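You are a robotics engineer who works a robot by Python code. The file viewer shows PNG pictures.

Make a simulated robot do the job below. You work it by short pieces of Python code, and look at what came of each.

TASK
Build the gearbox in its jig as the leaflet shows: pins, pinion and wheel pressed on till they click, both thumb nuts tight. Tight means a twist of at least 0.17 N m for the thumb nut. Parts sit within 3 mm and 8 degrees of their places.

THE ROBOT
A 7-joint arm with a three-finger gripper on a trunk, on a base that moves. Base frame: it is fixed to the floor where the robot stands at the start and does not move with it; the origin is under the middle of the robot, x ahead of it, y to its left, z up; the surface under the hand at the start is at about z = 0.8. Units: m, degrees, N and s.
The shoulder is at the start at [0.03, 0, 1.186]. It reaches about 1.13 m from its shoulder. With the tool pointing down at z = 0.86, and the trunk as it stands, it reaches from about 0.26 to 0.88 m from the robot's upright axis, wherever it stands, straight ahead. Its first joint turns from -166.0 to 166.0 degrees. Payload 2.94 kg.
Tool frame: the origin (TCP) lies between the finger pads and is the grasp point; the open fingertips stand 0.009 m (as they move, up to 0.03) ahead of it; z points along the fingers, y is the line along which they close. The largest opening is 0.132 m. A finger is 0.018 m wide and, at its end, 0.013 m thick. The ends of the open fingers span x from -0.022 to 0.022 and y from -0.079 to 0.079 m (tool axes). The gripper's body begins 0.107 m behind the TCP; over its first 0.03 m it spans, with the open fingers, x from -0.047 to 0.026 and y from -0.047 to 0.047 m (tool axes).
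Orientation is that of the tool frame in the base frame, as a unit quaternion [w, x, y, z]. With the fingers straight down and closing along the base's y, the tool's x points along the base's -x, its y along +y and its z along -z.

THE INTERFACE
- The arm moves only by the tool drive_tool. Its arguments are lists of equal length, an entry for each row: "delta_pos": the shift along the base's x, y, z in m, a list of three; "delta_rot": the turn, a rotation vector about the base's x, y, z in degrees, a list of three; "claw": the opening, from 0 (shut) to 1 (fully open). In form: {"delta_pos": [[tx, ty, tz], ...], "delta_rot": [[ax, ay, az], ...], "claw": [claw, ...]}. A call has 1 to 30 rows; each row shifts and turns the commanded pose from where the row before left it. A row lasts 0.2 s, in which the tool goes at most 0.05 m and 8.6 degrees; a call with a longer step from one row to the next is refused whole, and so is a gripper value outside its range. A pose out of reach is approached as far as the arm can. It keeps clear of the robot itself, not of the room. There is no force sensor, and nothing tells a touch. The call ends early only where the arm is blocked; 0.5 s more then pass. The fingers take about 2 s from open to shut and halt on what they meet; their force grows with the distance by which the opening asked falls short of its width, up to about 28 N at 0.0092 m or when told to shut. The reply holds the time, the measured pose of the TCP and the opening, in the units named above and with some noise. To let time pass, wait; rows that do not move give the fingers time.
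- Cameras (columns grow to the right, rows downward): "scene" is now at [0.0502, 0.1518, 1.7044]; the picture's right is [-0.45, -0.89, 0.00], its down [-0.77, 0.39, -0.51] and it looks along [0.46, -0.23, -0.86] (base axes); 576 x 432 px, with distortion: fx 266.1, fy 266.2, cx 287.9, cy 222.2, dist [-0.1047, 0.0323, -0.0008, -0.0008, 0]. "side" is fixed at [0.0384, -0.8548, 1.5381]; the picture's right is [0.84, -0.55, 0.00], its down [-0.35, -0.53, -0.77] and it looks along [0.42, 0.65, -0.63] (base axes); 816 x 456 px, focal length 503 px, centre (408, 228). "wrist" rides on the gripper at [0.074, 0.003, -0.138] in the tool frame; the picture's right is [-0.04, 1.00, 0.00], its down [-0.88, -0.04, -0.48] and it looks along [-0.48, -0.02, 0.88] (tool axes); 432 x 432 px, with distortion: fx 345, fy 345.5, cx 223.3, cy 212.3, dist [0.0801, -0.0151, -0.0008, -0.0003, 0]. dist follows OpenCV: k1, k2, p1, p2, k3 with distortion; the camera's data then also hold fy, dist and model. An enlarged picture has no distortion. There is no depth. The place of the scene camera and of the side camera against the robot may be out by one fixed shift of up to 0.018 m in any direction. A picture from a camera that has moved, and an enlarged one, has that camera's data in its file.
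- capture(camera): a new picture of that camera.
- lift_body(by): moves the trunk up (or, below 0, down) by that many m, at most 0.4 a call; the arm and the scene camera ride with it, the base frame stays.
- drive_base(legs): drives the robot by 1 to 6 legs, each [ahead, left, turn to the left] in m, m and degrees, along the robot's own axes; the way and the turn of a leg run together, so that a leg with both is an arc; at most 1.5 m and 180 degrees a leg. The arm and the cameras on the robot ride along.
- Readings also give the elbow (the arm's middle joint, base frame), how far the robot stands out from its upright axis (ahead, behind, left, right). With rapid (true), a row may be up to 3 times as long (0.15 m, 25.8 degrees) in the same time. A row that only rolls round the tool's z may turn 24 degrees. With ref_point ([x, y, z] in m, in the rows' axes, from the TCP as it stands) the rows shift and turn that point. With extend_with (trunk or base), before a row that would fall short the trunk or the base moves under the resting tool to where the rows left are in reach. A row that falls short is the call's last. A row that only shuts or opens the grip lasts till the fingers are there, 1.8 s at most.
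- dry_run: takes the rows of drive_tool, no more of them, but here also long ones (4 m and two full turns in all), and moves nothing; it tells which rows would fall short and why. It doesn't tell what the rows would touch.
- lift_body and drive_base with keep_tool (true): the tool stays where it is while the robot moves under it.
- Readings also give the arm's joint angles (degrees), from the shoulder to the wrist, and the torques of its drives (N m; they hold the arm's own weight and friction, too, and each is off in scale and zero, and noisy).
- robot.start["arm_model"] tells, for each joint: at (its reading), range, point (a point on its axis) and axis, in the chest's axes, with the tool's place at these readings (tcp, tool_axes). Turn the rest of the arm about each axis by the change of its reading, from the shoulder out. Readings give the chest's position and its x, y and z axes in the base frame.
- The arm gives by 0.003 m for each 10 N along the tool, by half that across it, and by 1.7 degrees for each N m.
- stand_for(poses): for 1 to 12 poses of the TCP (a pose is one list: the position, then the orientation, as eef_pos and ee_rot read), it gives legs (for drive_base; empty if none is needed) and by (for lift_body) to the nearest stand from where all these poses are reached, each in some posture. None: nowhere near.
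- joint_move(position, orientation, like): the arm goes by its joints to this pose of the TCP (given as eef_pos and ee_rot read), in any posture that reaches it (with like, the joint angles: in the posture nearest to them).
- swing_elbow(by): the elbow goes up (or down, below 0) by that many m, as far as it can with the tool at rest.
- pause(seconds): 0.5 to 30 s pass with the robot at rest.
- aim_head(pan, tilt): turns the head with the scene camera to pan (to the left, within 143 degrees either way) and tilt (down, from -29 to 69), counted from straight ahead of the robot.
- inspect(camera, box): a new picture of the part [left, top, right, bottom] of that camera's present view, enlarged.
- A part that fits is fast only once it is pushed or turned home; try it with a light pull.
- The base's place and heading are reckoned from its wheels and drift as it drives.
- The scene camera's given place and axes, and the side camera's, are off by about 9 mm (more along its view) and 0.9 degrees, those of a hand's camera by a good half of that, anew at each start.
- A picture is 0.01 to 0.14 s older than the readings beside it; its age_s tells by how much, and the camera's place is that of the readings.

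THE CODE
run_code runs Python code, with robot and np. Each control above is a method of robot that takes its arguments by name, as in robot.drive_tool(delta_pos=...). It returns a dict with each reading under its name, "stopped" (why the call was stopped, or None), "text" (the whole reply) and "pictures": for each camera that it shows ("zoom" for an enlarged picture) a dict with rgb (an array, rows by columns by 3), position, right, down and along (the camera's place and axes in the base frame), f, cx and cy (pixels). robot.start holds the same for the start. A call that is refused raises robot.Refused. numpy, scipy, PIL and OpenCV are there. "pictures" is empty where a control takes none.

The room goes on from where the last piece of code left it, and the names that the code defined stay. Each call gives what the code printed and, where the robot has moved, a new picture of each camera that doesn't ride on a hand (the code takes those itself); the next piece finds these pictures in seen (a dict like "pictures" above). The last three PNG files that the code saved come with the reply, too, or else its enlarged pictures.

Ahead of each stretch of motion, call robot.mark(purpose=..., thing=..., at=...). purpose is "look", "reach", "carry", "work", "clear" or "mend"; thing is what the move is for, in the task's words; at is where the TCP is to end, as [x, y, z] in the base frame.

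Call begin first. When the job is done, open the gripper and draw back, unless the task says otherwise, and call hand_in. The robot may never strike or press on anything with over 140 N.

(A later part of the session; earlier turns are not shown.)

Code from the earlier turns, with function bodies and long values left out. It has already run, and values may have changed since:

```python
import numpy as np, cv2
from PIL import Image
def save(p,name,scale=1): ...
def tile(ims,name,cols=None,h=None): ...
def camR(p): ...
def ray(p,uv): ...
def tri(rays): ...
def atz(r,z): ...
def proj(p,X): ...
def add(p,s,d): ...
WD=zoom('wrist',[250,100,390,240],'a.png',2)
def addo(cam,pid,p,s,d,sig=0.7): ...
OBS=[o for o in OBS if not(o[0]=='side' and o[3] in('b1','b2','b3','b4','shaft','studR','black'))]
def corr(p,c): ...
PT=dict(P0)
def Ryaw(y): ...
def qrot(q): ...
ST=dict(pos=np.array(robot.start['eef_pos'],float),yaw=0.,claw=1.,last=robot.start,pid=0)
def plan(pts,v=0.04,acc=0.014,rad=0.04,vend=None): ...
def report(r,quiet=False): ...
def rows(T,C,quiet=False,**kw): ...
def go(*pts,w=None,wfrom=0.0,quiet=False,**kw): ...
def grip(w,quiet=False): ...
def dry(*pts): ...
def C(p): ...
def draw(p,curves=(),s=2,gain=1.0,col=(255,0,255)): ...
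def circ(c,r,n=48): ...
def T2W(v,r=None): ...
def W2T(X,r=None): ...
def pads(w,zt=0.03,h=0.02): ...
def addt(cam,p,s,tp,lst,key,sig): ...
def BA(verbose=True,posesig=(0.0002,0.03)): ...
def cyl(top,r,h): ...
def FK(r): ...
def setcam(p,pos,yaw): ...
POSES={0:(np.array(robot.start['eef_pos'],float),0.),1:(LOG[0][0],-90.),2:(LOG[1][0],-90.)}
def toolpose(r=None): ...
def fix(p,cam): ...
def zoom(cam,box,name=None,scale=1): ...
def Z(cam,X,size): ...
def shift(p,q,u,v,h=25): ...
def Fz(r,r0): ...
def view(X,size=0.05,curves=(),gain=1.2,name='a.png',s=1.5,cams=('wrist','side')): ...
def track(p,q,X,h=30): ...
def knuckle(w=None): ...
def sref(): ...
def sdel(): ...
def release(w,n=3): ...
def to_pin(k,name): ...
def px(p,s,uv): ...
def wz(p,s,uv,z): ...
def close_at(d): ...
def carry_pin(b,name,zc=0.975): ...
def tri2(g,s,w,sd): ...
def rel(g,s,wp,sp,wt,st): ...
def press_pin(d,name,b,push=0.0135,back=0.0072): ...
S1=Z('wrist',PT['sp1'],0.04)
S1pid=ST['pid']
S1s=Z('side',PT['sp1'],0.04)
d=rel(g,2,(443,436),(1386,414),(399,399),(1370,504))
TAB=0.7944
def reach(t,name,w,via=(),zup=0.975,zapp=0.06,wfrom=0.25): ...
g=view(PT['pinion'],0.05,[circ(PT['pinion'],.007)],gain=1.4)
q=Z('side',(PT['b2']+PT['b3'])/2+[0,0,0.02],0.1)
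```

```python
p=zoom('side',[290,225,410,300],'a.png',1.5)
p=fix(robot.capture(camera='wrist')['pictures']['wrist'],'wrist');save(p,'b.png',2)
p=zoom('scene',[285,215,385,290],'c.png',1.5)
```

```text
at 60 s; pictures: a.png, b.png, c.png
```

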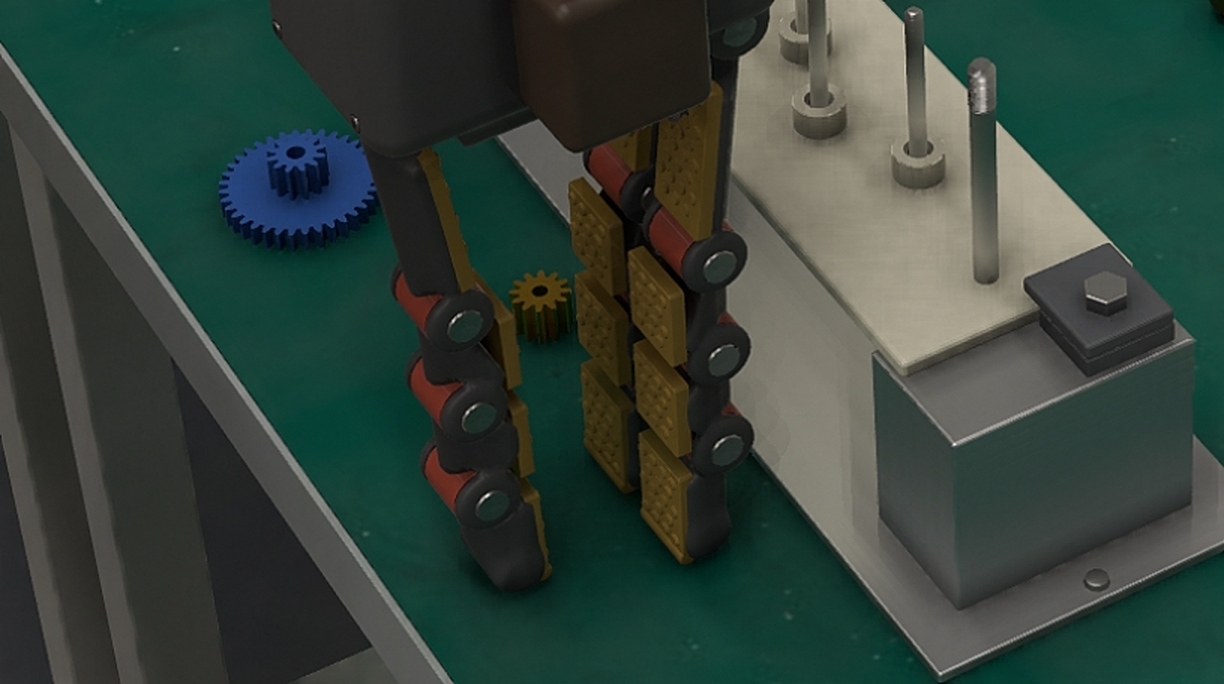

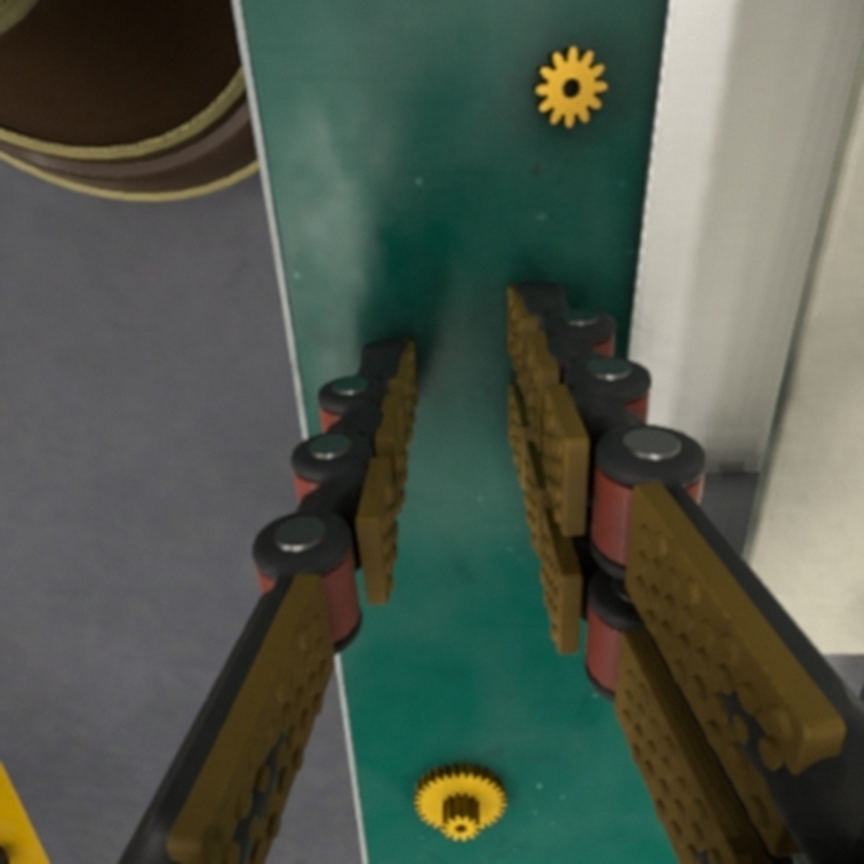

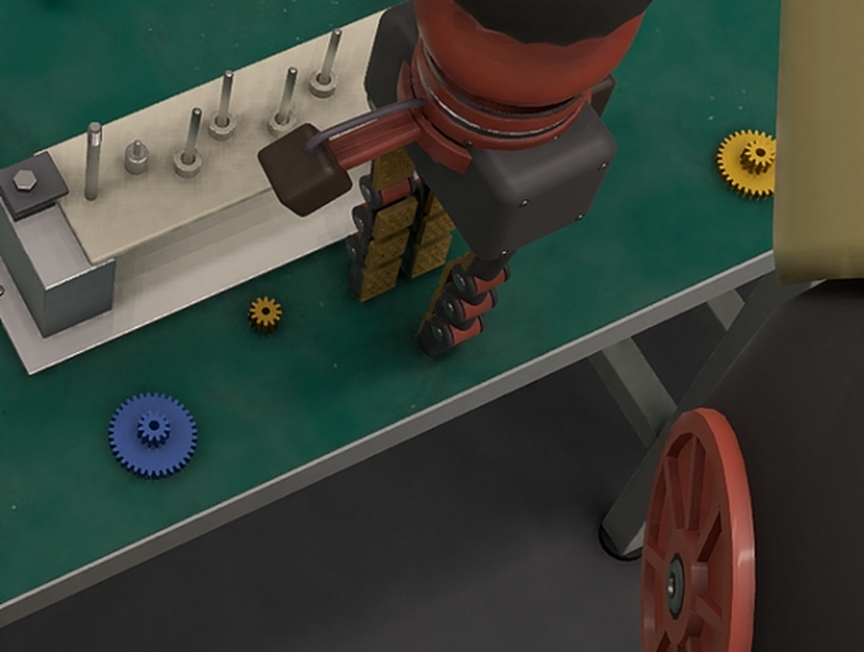

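```python
X=wz(p if False else fix(robot.inspect(camera='wrist',box=[256,14,316,74])['pictures']['zoom'],'wrist'),1,(216,216),0.8044);print(X)
g=[Z('wrist',X,0.05),Z('side',X,0.05)]
tile([draw(i,[X],s=1.5,gain=1.3) for i in g],'a.png')
q=zoom('side',[370,275,430,305],'b.png',1.5);Q=q
f=fix(robot.capture(camera='side')['pictures']['side'],'side')
im=draw(f,[PT[k] for k in('sp1','sp2','sp3','sp4','orange','blue','yellow','black','bush','nutA','pilA','pilB','cL','cR')],s=2)[250:880,500:1300];Image.fromarray(im).save('c.png')
```

```text
[ 0.3718 -0.1362  0.8044]
at 60 s; pictures: a.png, b.png, c.png
```

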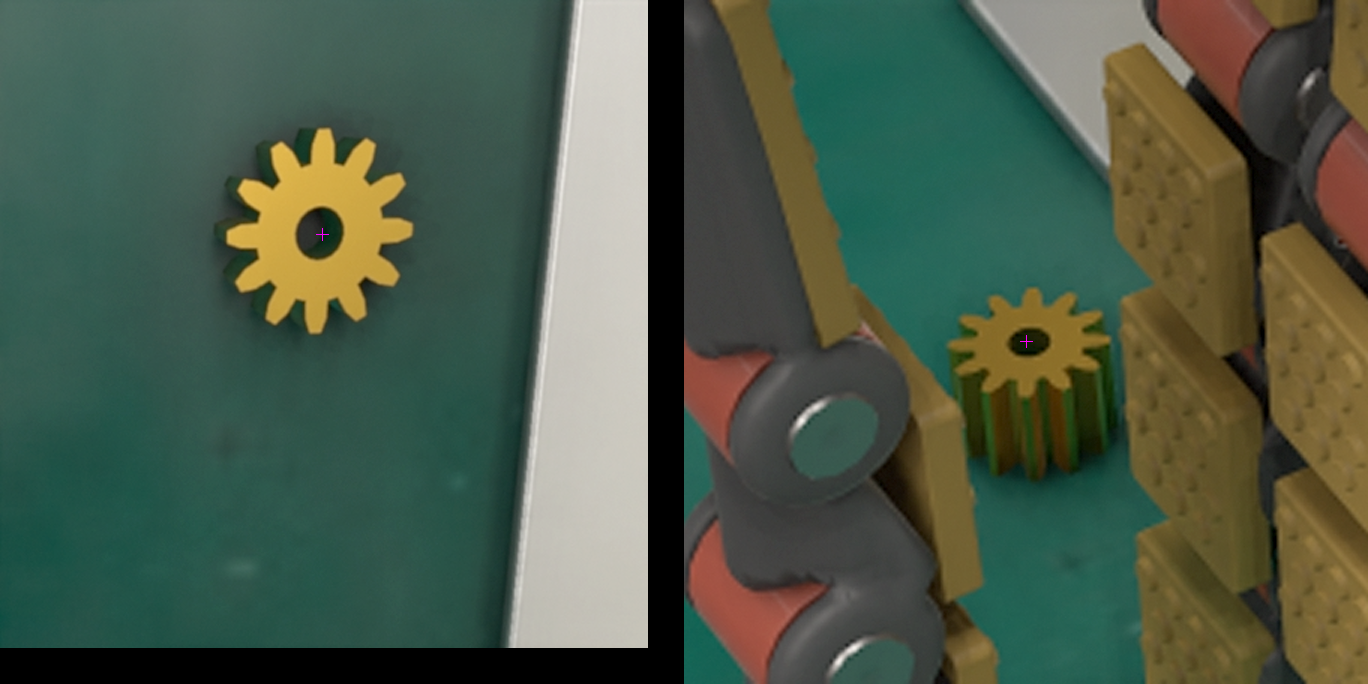

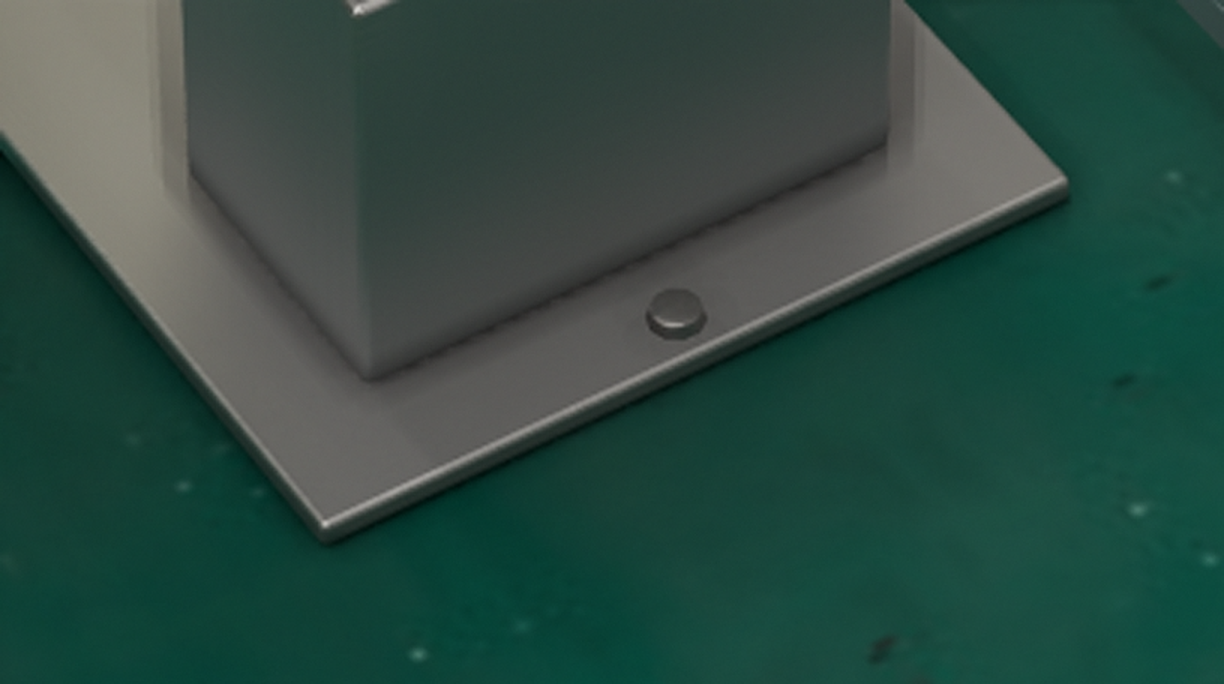

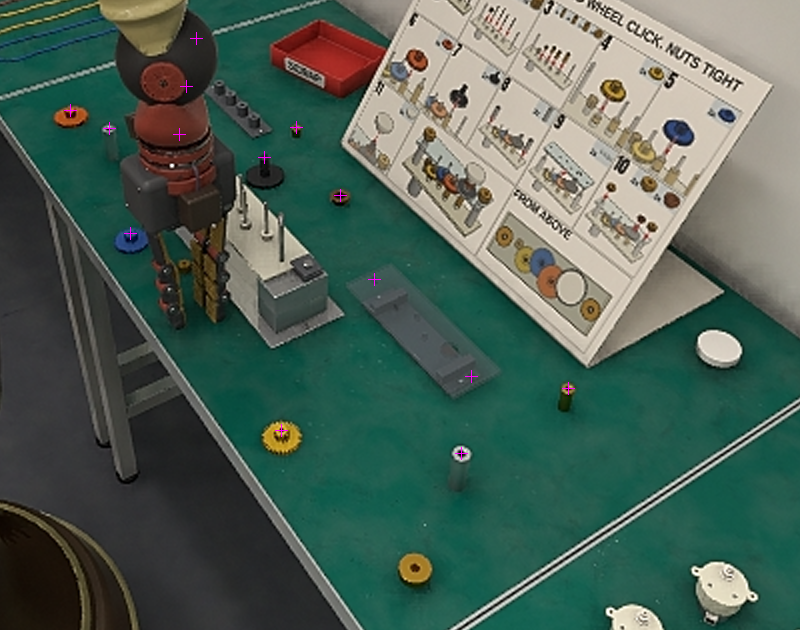

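```python
X,e=tri2(g,1.5,(319,233),(1029,341));print(X,e)
OBS[:]=[o for o in OBS if o[3]!='pinion' or True]
PIN=X.copy();t=np.array([X[0]-0.0006,X[1],0.8268]);p0=ST['pos'].copy()
robot.mark(purpose='reach',thing='pinion',at=t.tolist())
go(p0+[0,0,0.024],t+[0,0,0.024],t,w=0.020,rad=0.015,acc=0.008,vend=0.004)
g=view(PIN,0.05,[circ(PIN,.007)],gain=1.4)
```

```text
[ 0.3718 -0.1362  0.8043] [np.float64(0.00023253142119237008), np.float64(0.00023253142119240966)]
t 61.9 cmd [ 0.3712 -0.1362  0.8268] -90.0 err mm [-1.5  1.9  4.2] rot [-0.08  0.08 -0.16] w 0.0197 tq [-0.46, -17.92, -19.52, -4.19, 0.07, -0.02, -0.32]
at 62 s; pictures: scene, side, a.png
```

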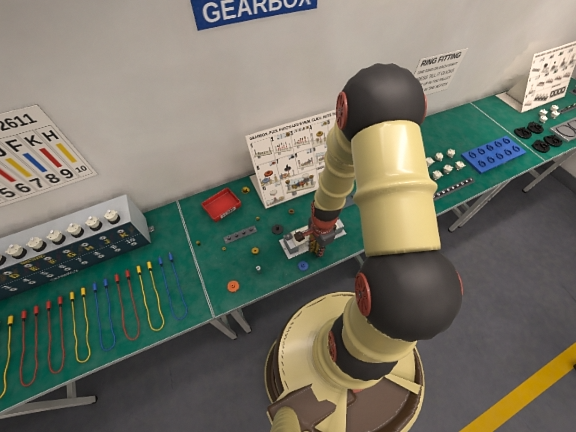

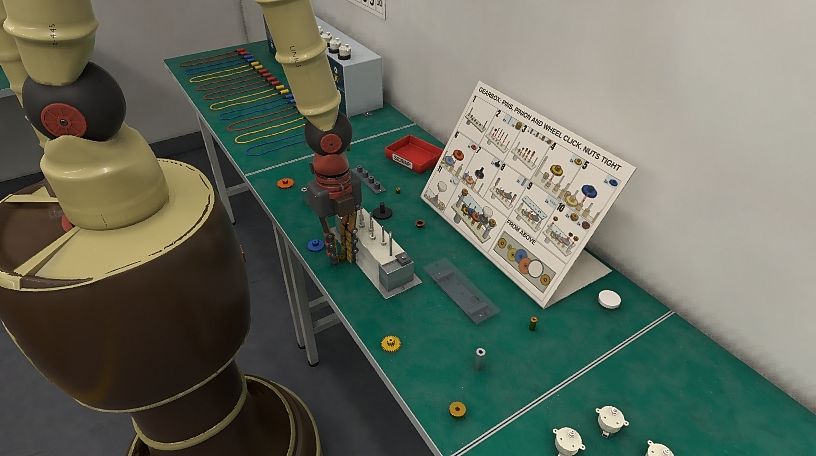

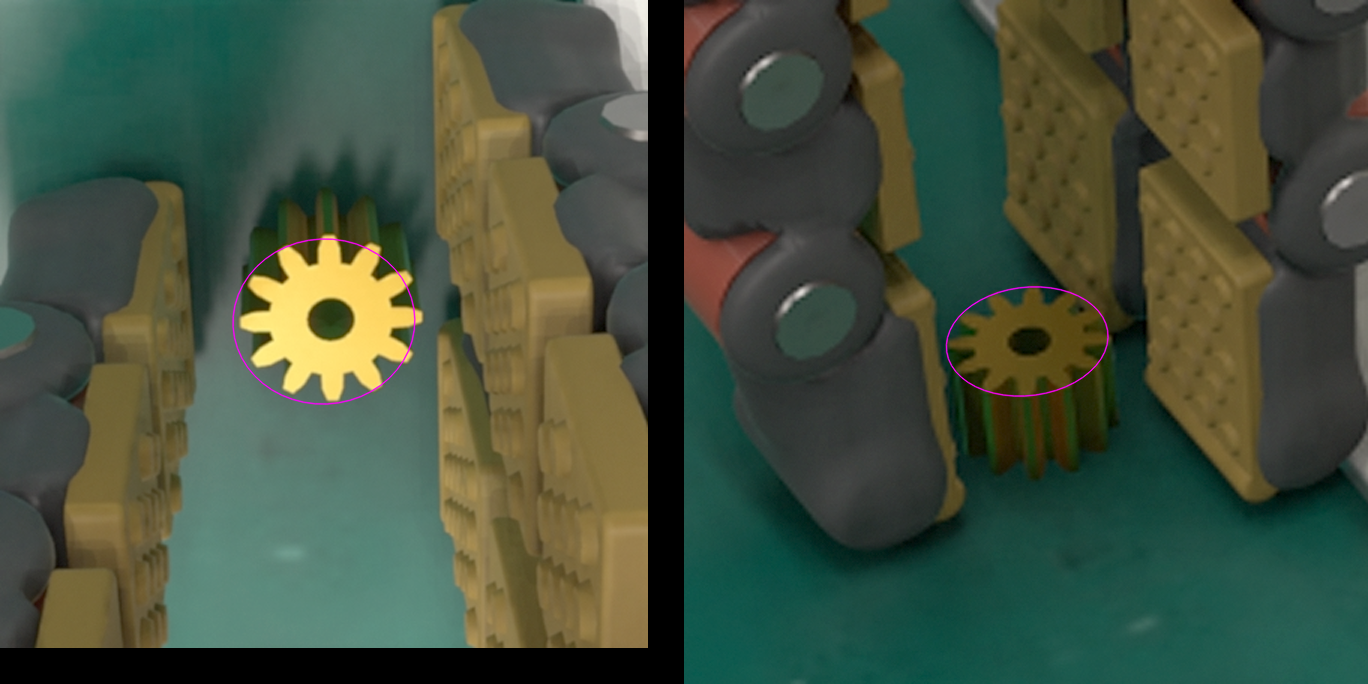

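```python
grip(0)
g=view(PIN,0.04,[circ(PIN,.007)],gain=1.4)
```

```text
t 62.9 cmd [ 0.3712 -0.1362  0.8268] -90.0 err mm [-1.5  2.3  3.7] rot [-0.08  0.08 -0.16] w 0.0079 tq [0.26, -19.33, -20.53, -3.63, 0.19, 0.11, -0.39]
at 63 s; pictures: scene, side, a.png
```

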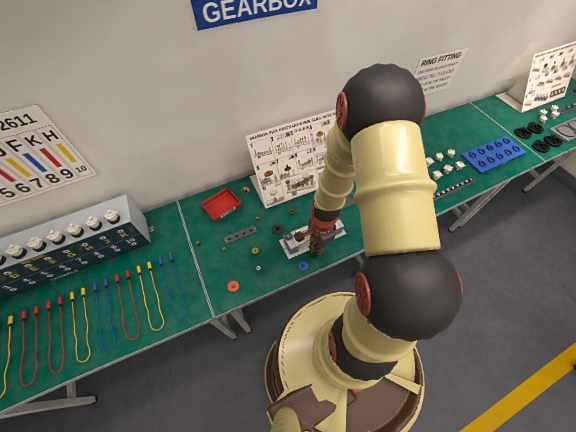

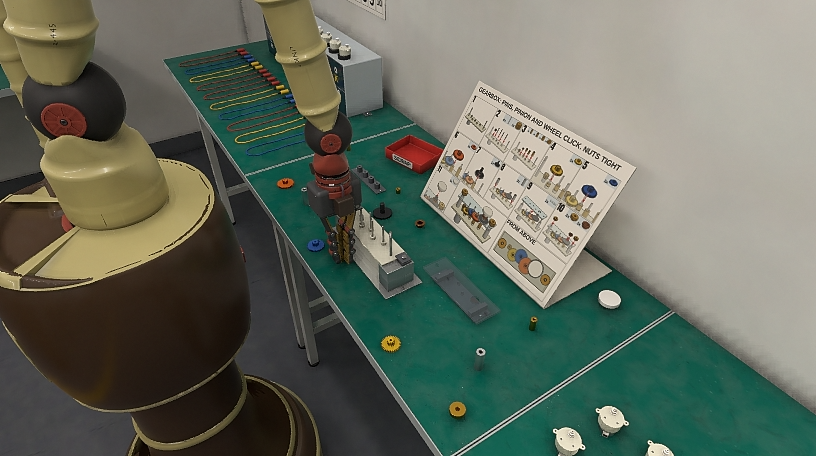

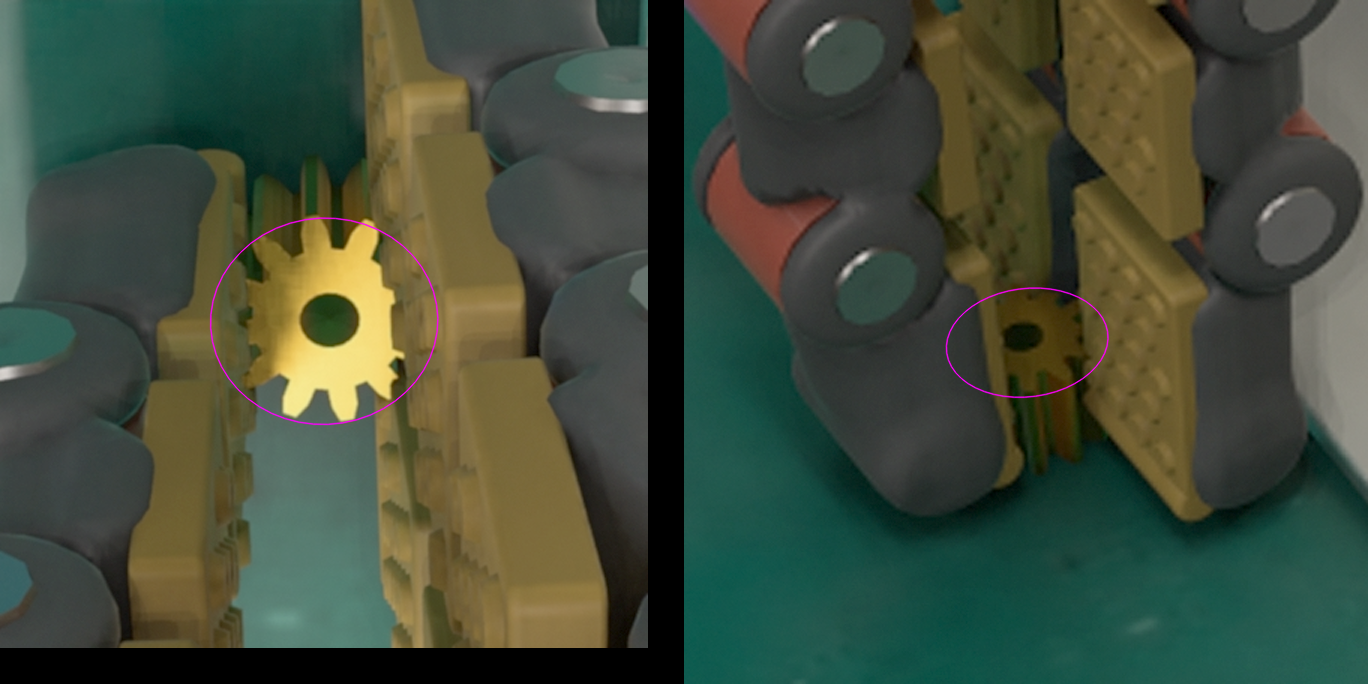

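```python
Xp=wz(g[0],1.5,(329,320),PIN[2]);off=Xp-ST['pos'];print(W2T(Xp)*1e3)
def carry(hov,name,zup=0.985,zapp=0.985,via=(),end=None,rad=0.03):
    p0=ST['pos'].copy();hov=np.array(hov,float);up=hov.copy();up[2]=zapp
    robot.mark(purpose='carry',thing=name,at=(hov[:3] if end is None else np.array(end)).tolist())
    return go([p0[0],p0[1],zup],*via,up,hov,rad=rad,acc=0.01,vend=0.005)
hov=PT['shaft']+[0,0,0.003+0.010]-off
carry(hov,'pinion',zup=0.97,zapp=0.97,rad=0.025)
g=view(PT['shaft']+[0,0,0.003],0.04,[PT['shaft'],circ(ST['pos']+off,.007),circ(ST['pos']+off-[0,0,.01],.007)],s=2,gain=1.3)
```

```text
[ 0.1697  0.9335 22.4869]
t 66.5 cmd [ 0.439  -0.1051  0.908 ] -90.0 err mm [-1.7  1.6  2.3] rot [-0.08  0.24 -0.16] w 0.0079 tq [0.34, -19.19, -22.04, -6.88, 0.17, 0.12, -0.38]
at 67 s; pictures: scene, side, a.png
```

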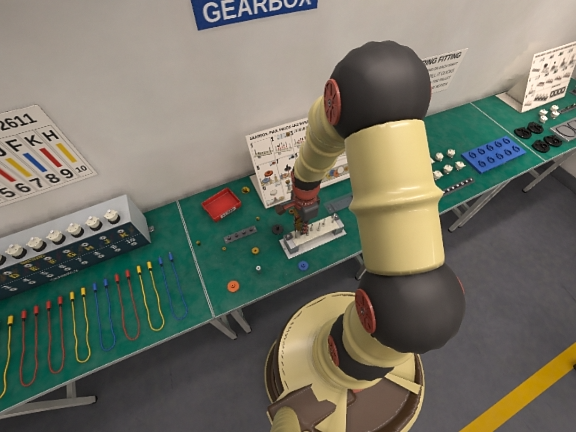

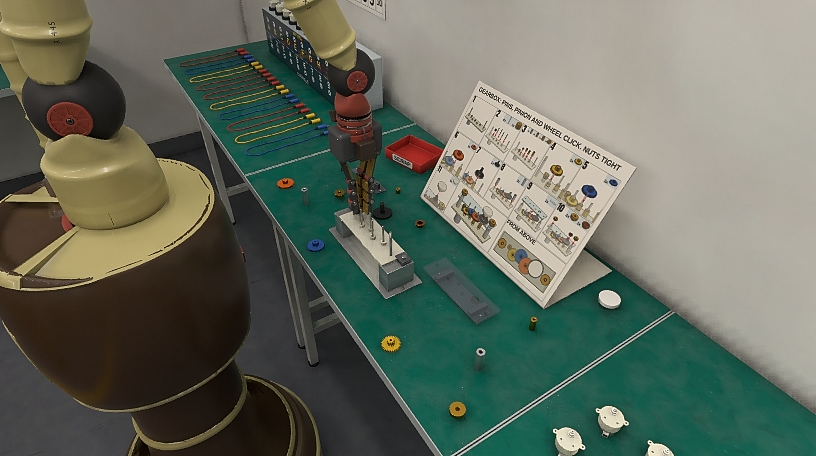

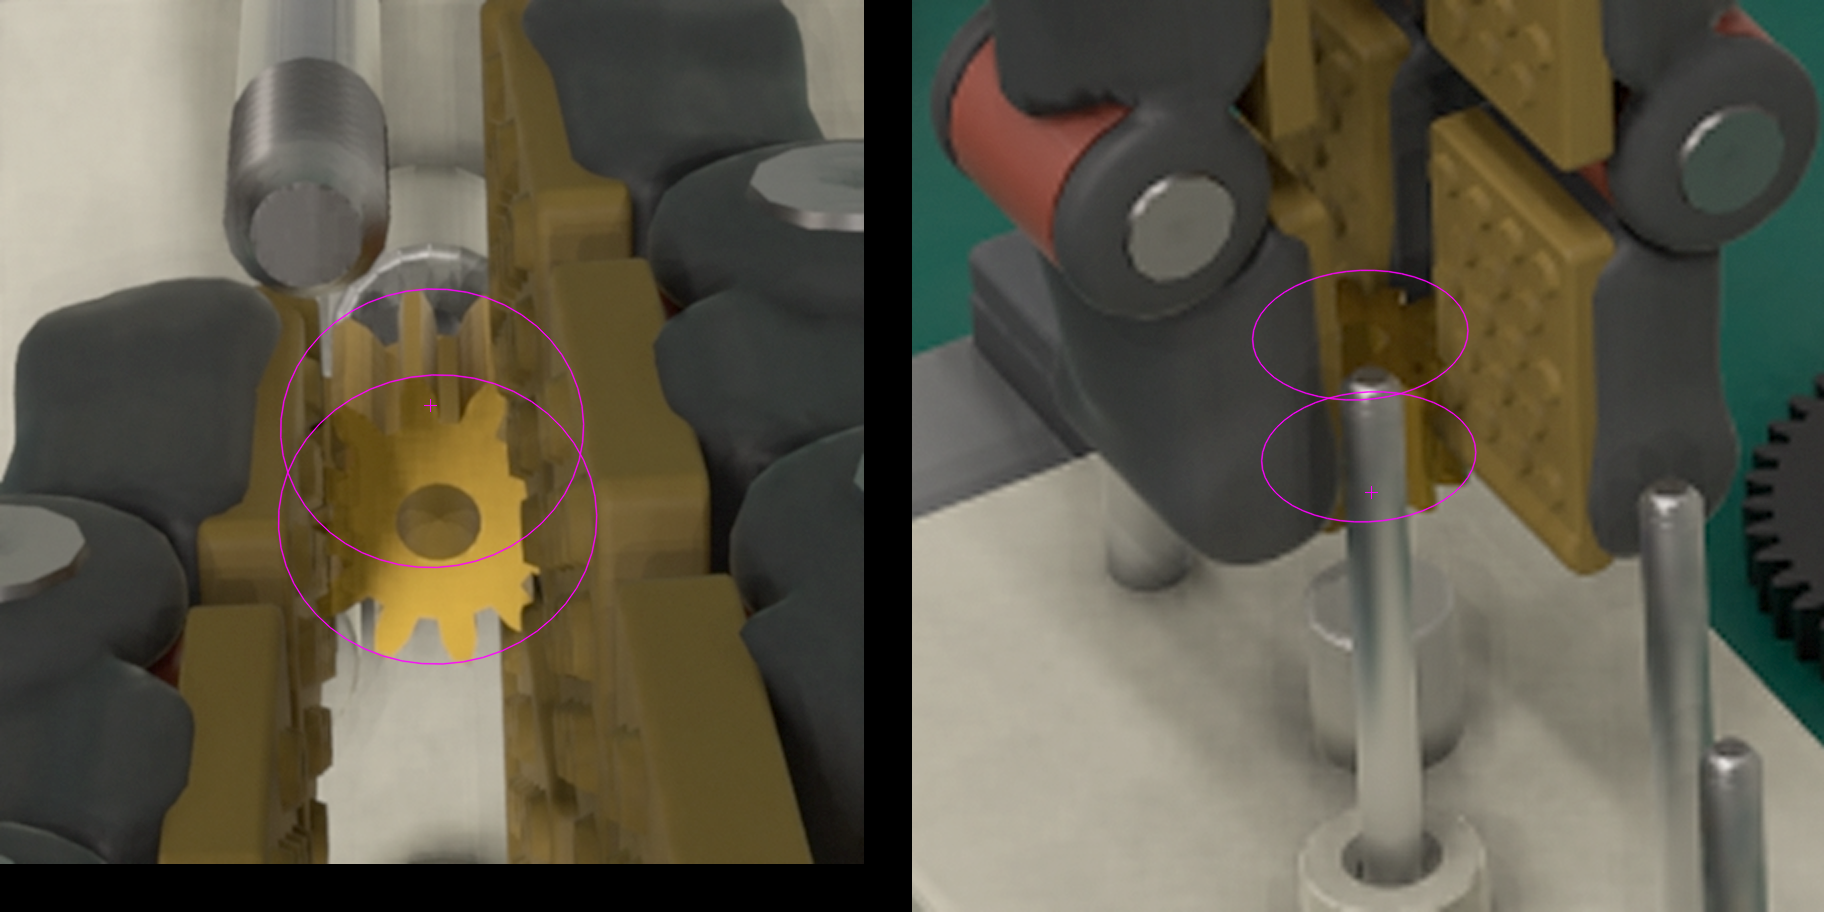

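```python
def lm(p,s,d):
    out=[]
    for k,uv in d.items():
        e=wz(p,s,uv,PT[k][2])-PT[k];out.append(e);print(k,'appears off by',np.round(e*1e3,2))
    return np.mean(out,0)
e=lm(g[0],2,dict(studL=(305,236)))
print('pinion top in tool',W2T(wz(g[0],2,(438,521),ST['pos'][2]-0.0225))*1e3)
q=Z('wrist',PT['boltL'],0.05);qs=Z('side',T2W([-.015,.004,.025]),0.04)
tile([draw(q,[PT['boltL']],s=1.5),draw(g[0],[circ(PT['shaft']-[0,0,.009],.0049),circ(PT['shaft']-[0,0,.0205],.005),PT['studL']],s=1.5),draw(qs,pads(0.0079,.029),s=1.5,gain=1.4)],'a.png')
```

```text
studL appears off by [-0.19 -0.66  0.  ]
pinion top in tool [ 0.1979  0.9773 22.5   ]
at 67 s; pictures: none, as the robot has not moved
```

View /workdir/runs/start0/a.png

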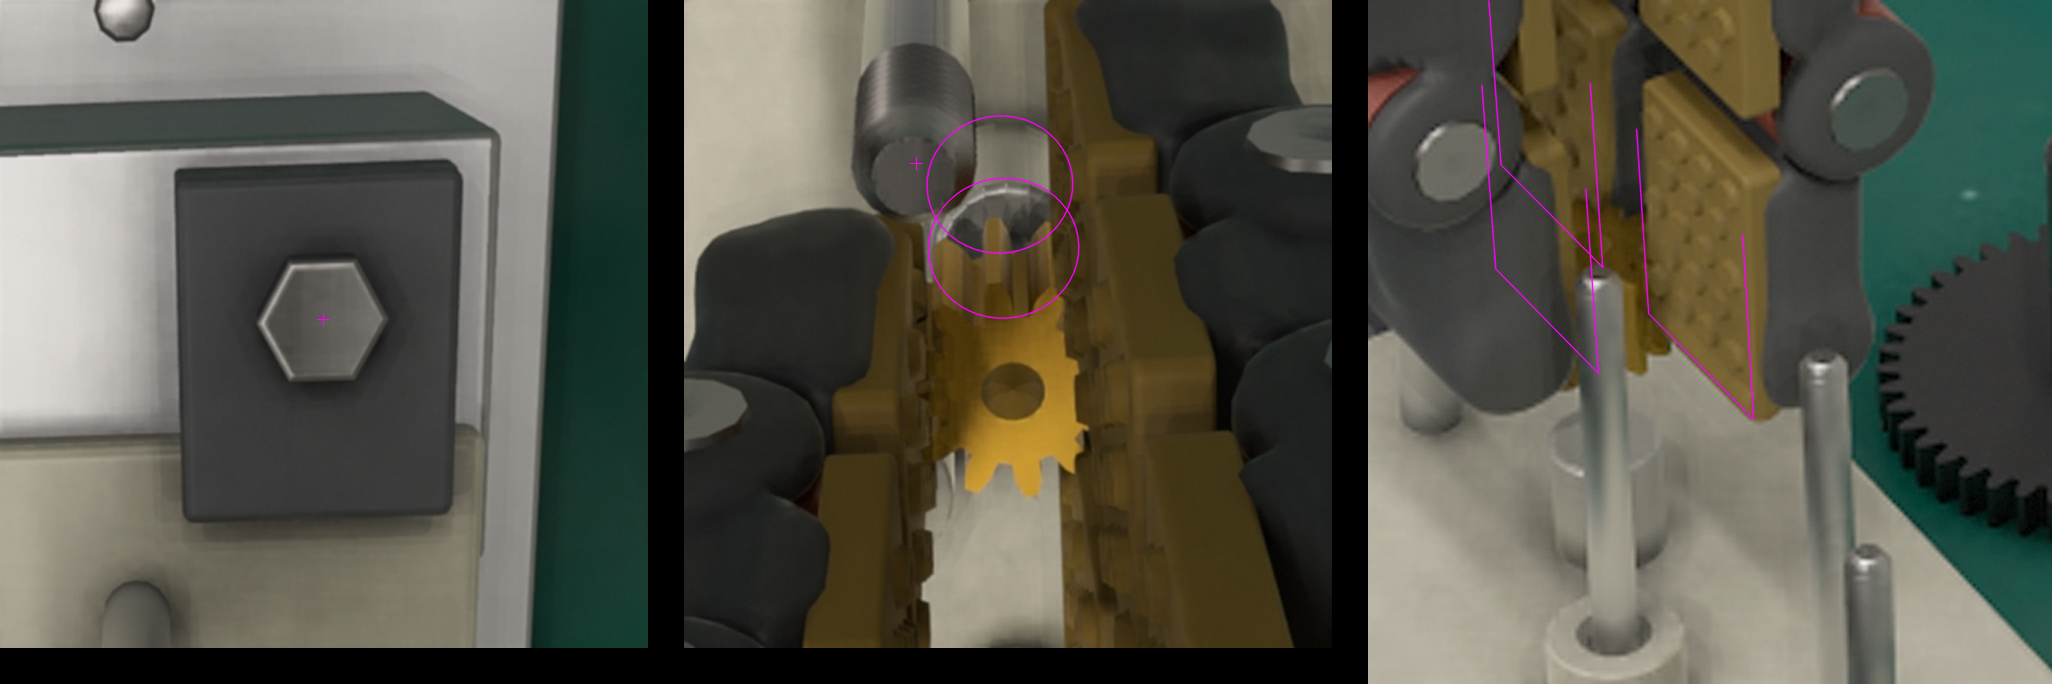

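```python
r0=ST['last'];p0=ST['pos'].copy();sref()
robot.mark(purpose='work',thing='pinion',at=(p0-[0,0,0.012]).tolist())
r=go(p0+[0,-0.00035,-0.002],p0+[0,-0.00035,-0.009],v=0.003,acc=0.003,rad=0.001);print(Fz(r,r0));sdel()
g=view(PT['shaft']+[0,0,0.0],0.04,[circ(ST['pos']+off,.007)],s=1.5,gain=1.3)
```

```text
t 67.6 cmd [ 0.439  -0.1055  0.899 ] -90.0 err mm [-0.5  2.5  4. ] rot [-0.16  0.16 -0.16] w 0.0079 tq [-0.45, -19.83, -21.67, -6.59, 0.04, 0.06, -0.29] 
[-0.2 -0.9 -0.1]
  hand moved [ 0.25 -0.13 -7.77] 0.99 cmd moved [ 0.  -0.4 -9. ]
at 68 s; pictures: scene, side, a.png
```

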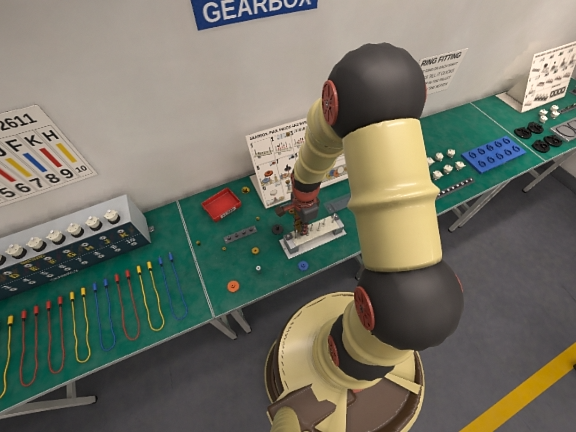

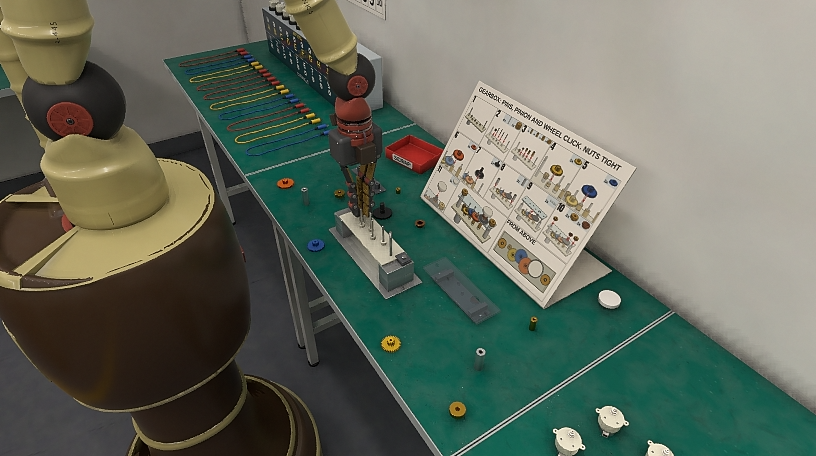

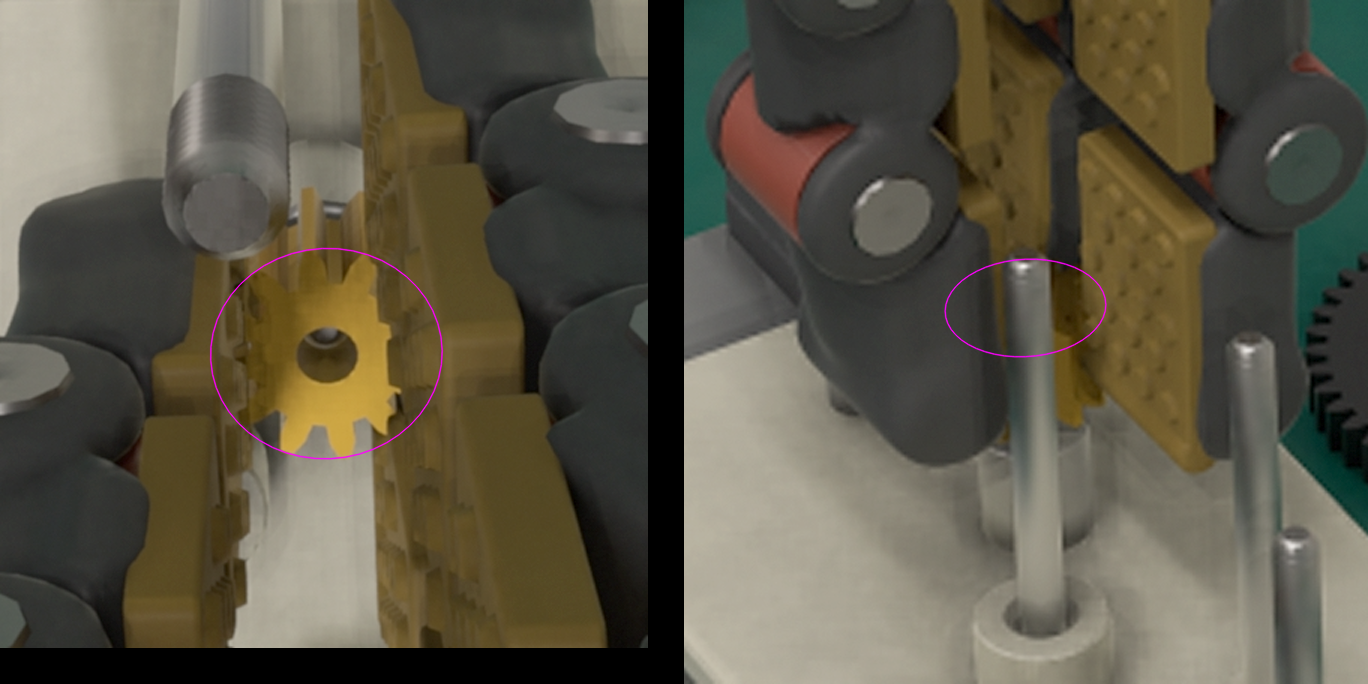

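```python
r=go(ST['pos']-[0,0,0.009],v=0.002,acc=0.002);print(Fz(r,r0));sdel()
g=view(PT['shaft']+[0,0,0.0],0.04,[],s=1.5,gain=1.3)
```

```text
t 68.9 cmd [ 0.439  -0.1055  0.89  ] -90.0 err mm [-0.7  1.3  9.2] rot [-0.16  0.16 -0.32] w 0.0079 tq [-1.31, -14.14, -17.61, -5.34, 0.25, -0.73, -0.31] 
[-3.6 -2.1 14.9]
  hand moved [  0.14  -0.07 -11.28] 0.97 cmd moved [  0.   -0.4 -18. ]
at 69 s; pictures: scene, side, a.png
```

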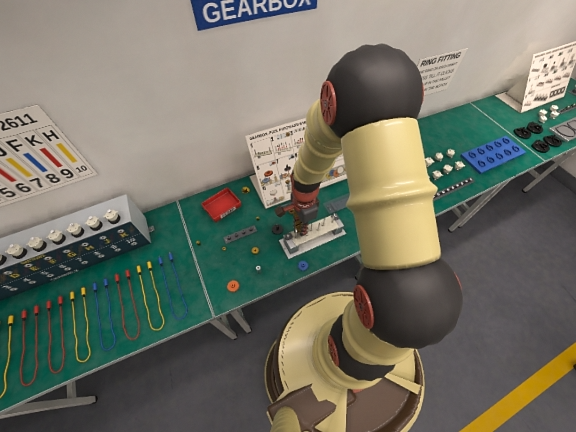

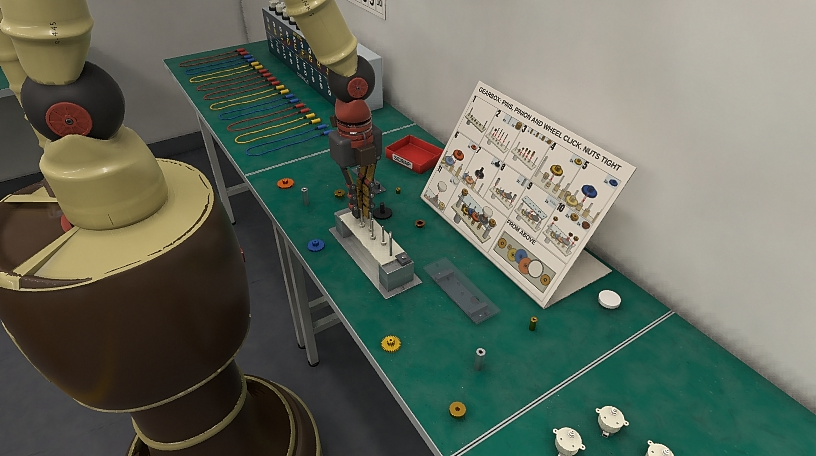

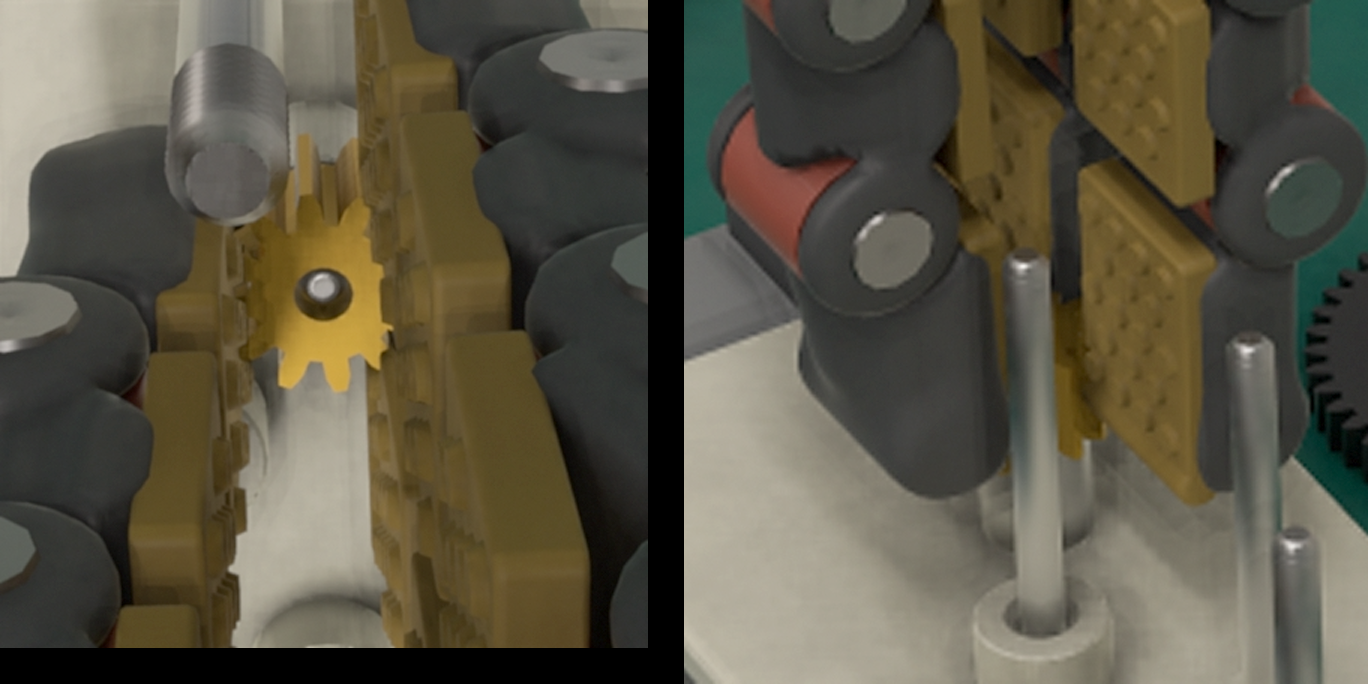

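```python
r=go(ST['pos']+[0,0,0.0078],v=0.003,acc=0.003);print(Fz(r,r0));sdel()
g=view(PT['shaft']+[0,0,0.0],0.04,[],s=1.5,gain=1.3)
```

```text
t 69.8 cmd [ 0.439  -0.1055  0.8978] -90.0 err mm [-0.7  1.3  1.4] rot [-0.24  0.24 -0.16] w 0.0079 tq [-0.51, -21.83, -23.43, -6.82, 0.45, 0.12, -0.39] 
[-0.2 -2.3 -4.7]
  hand moved [  0.19  -0.1  -11.27] 0.97 cmd moved [  0.   -0.4 -10.2]
at 70 s; pictures: scene, side, a.png
```

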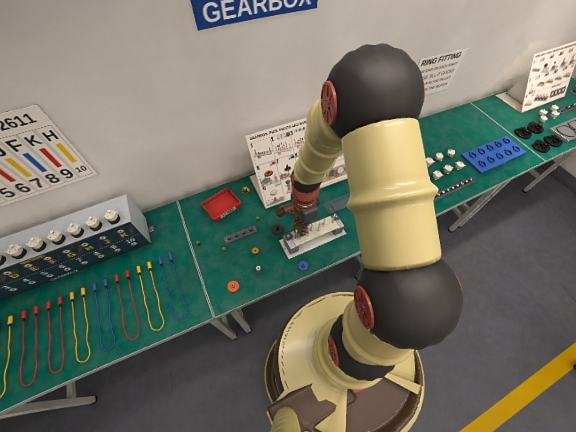

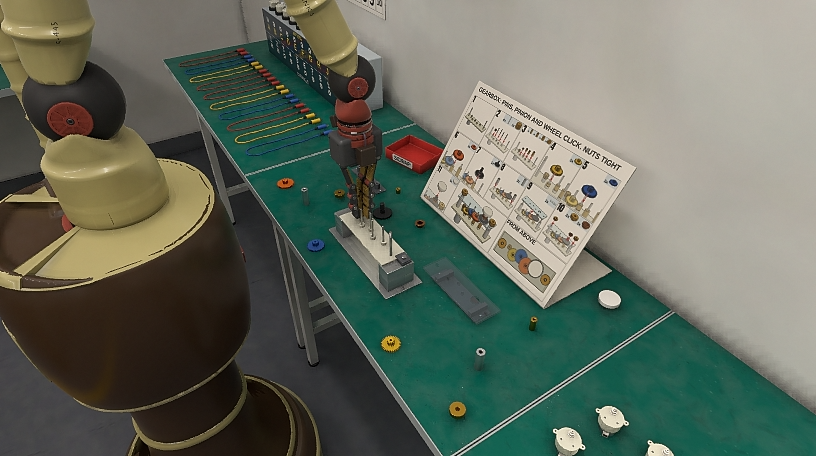

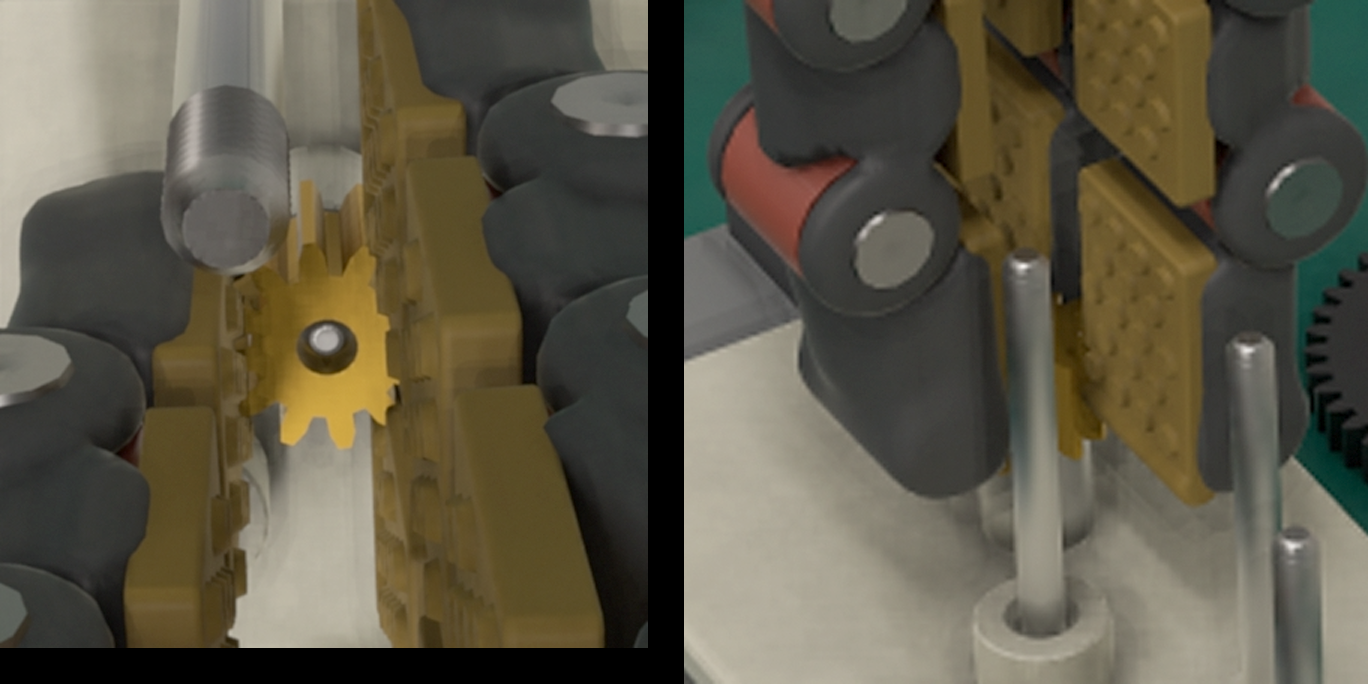

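```python
f=fix(robot.capture(camera='side')['pictures']['side'],'side')
BL=wz(f,1,(420,197),TAB);BR=wz(f,1,(544,307),TAB);BK=wz(f,1,(612,271),TAB);print(BL,BR,BK)
n=np.cross(BR-BL,[0,0,1]);e=(BR-BL)/np.linalg.norm(BR-BL)
for uv,B in(((479,81),BL),((636,167),BR)):
    o,d=px(f,1,uv);print(o+d*((B-o)@e)/(d@e))
WD['cam']='wrist';setcam(WD,*POSES[0]);print('corner from wrist',wz(WD,2,(486,680),TAB))
q=[Z('side',PT[k]-[0,0,.008],0.045) for k in('sp2','sp4','sp3')]
tile([draw(i,[circ(PT[k],.006),circ([*PT[k][:2],TAB],.006)],s=1.2,gain=1.3) for i,k in zip(q,('sp2','sp4','sp3'))],'a.png')
```

```text
[ 0.6378 -0.0436  0.7944] [ 0.6296 -0.4661  0.7944] [ 0.8179 -0.4744  0.7944]
[ 0.7913 -0.0466  1.0561]
[ 0.7815 -0.469   1.0567]
corner from wrist [ 0.6359 -0.044   0.7944]
at 70 s; pictures: a.png
```

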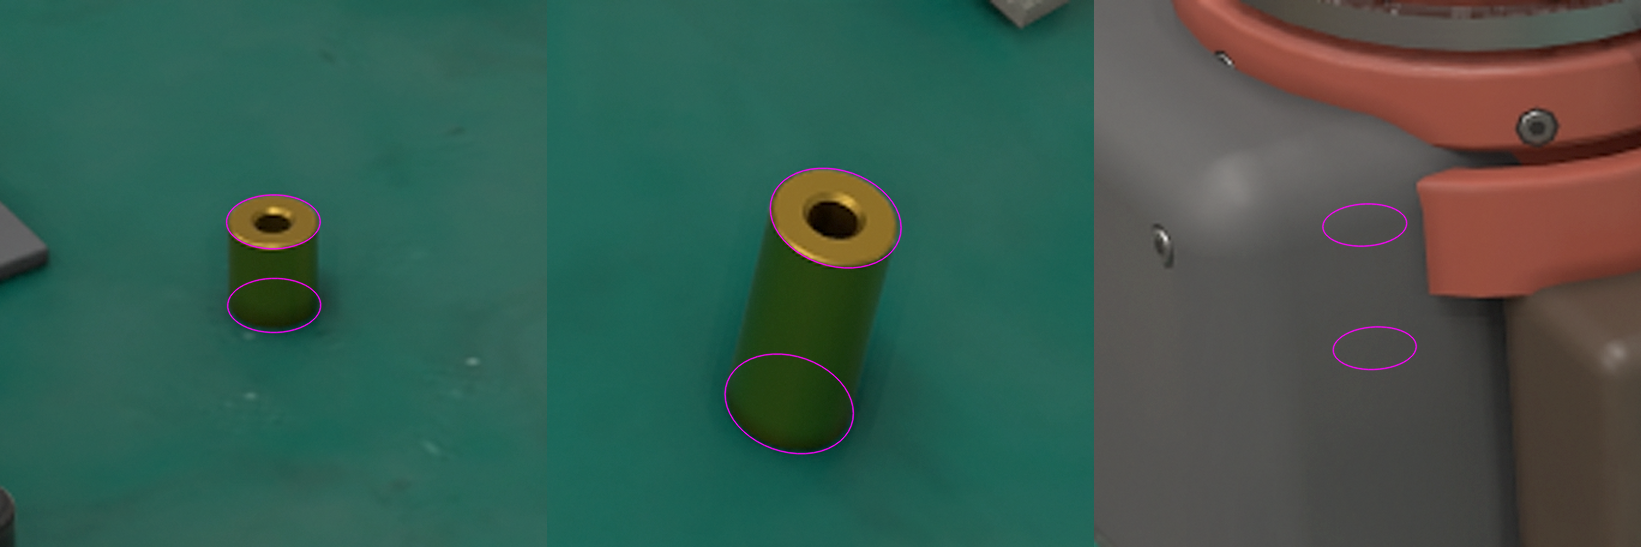

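```python
robot.mark(purpose='clear',thing='pinion',at=[0.439,-0.1055,0.96])
release(0.019)
reach([PT['sp2'][0]-0.0008,PT['sp2'][1],0.8274],'second spacer',0.022,zup=0.98,zapp=0.92)
g=view(PT['sp2'],0.05,[circ(PT['sp2'],.006)],gain=1.4)
q=Z('side',PT['shaft'],0.05);Image.fromarray(draw(q,[circ(PT['shaft']+[0,0,.001],.007)],s=1.5)).save('b.png')
```

```text
t 74.4 cmd [0.6019 0.0018 0.8274] -90.0 err mm [-1.4  1.9  2.5] rot [-0.08  0.24 -0.16] w 0.0225 tq [0.39, -29.07, -24.89, -7.24, 0.15, 0.04, -0.32]
at 74 s; pictures: scene, side, a.png, b.png
```

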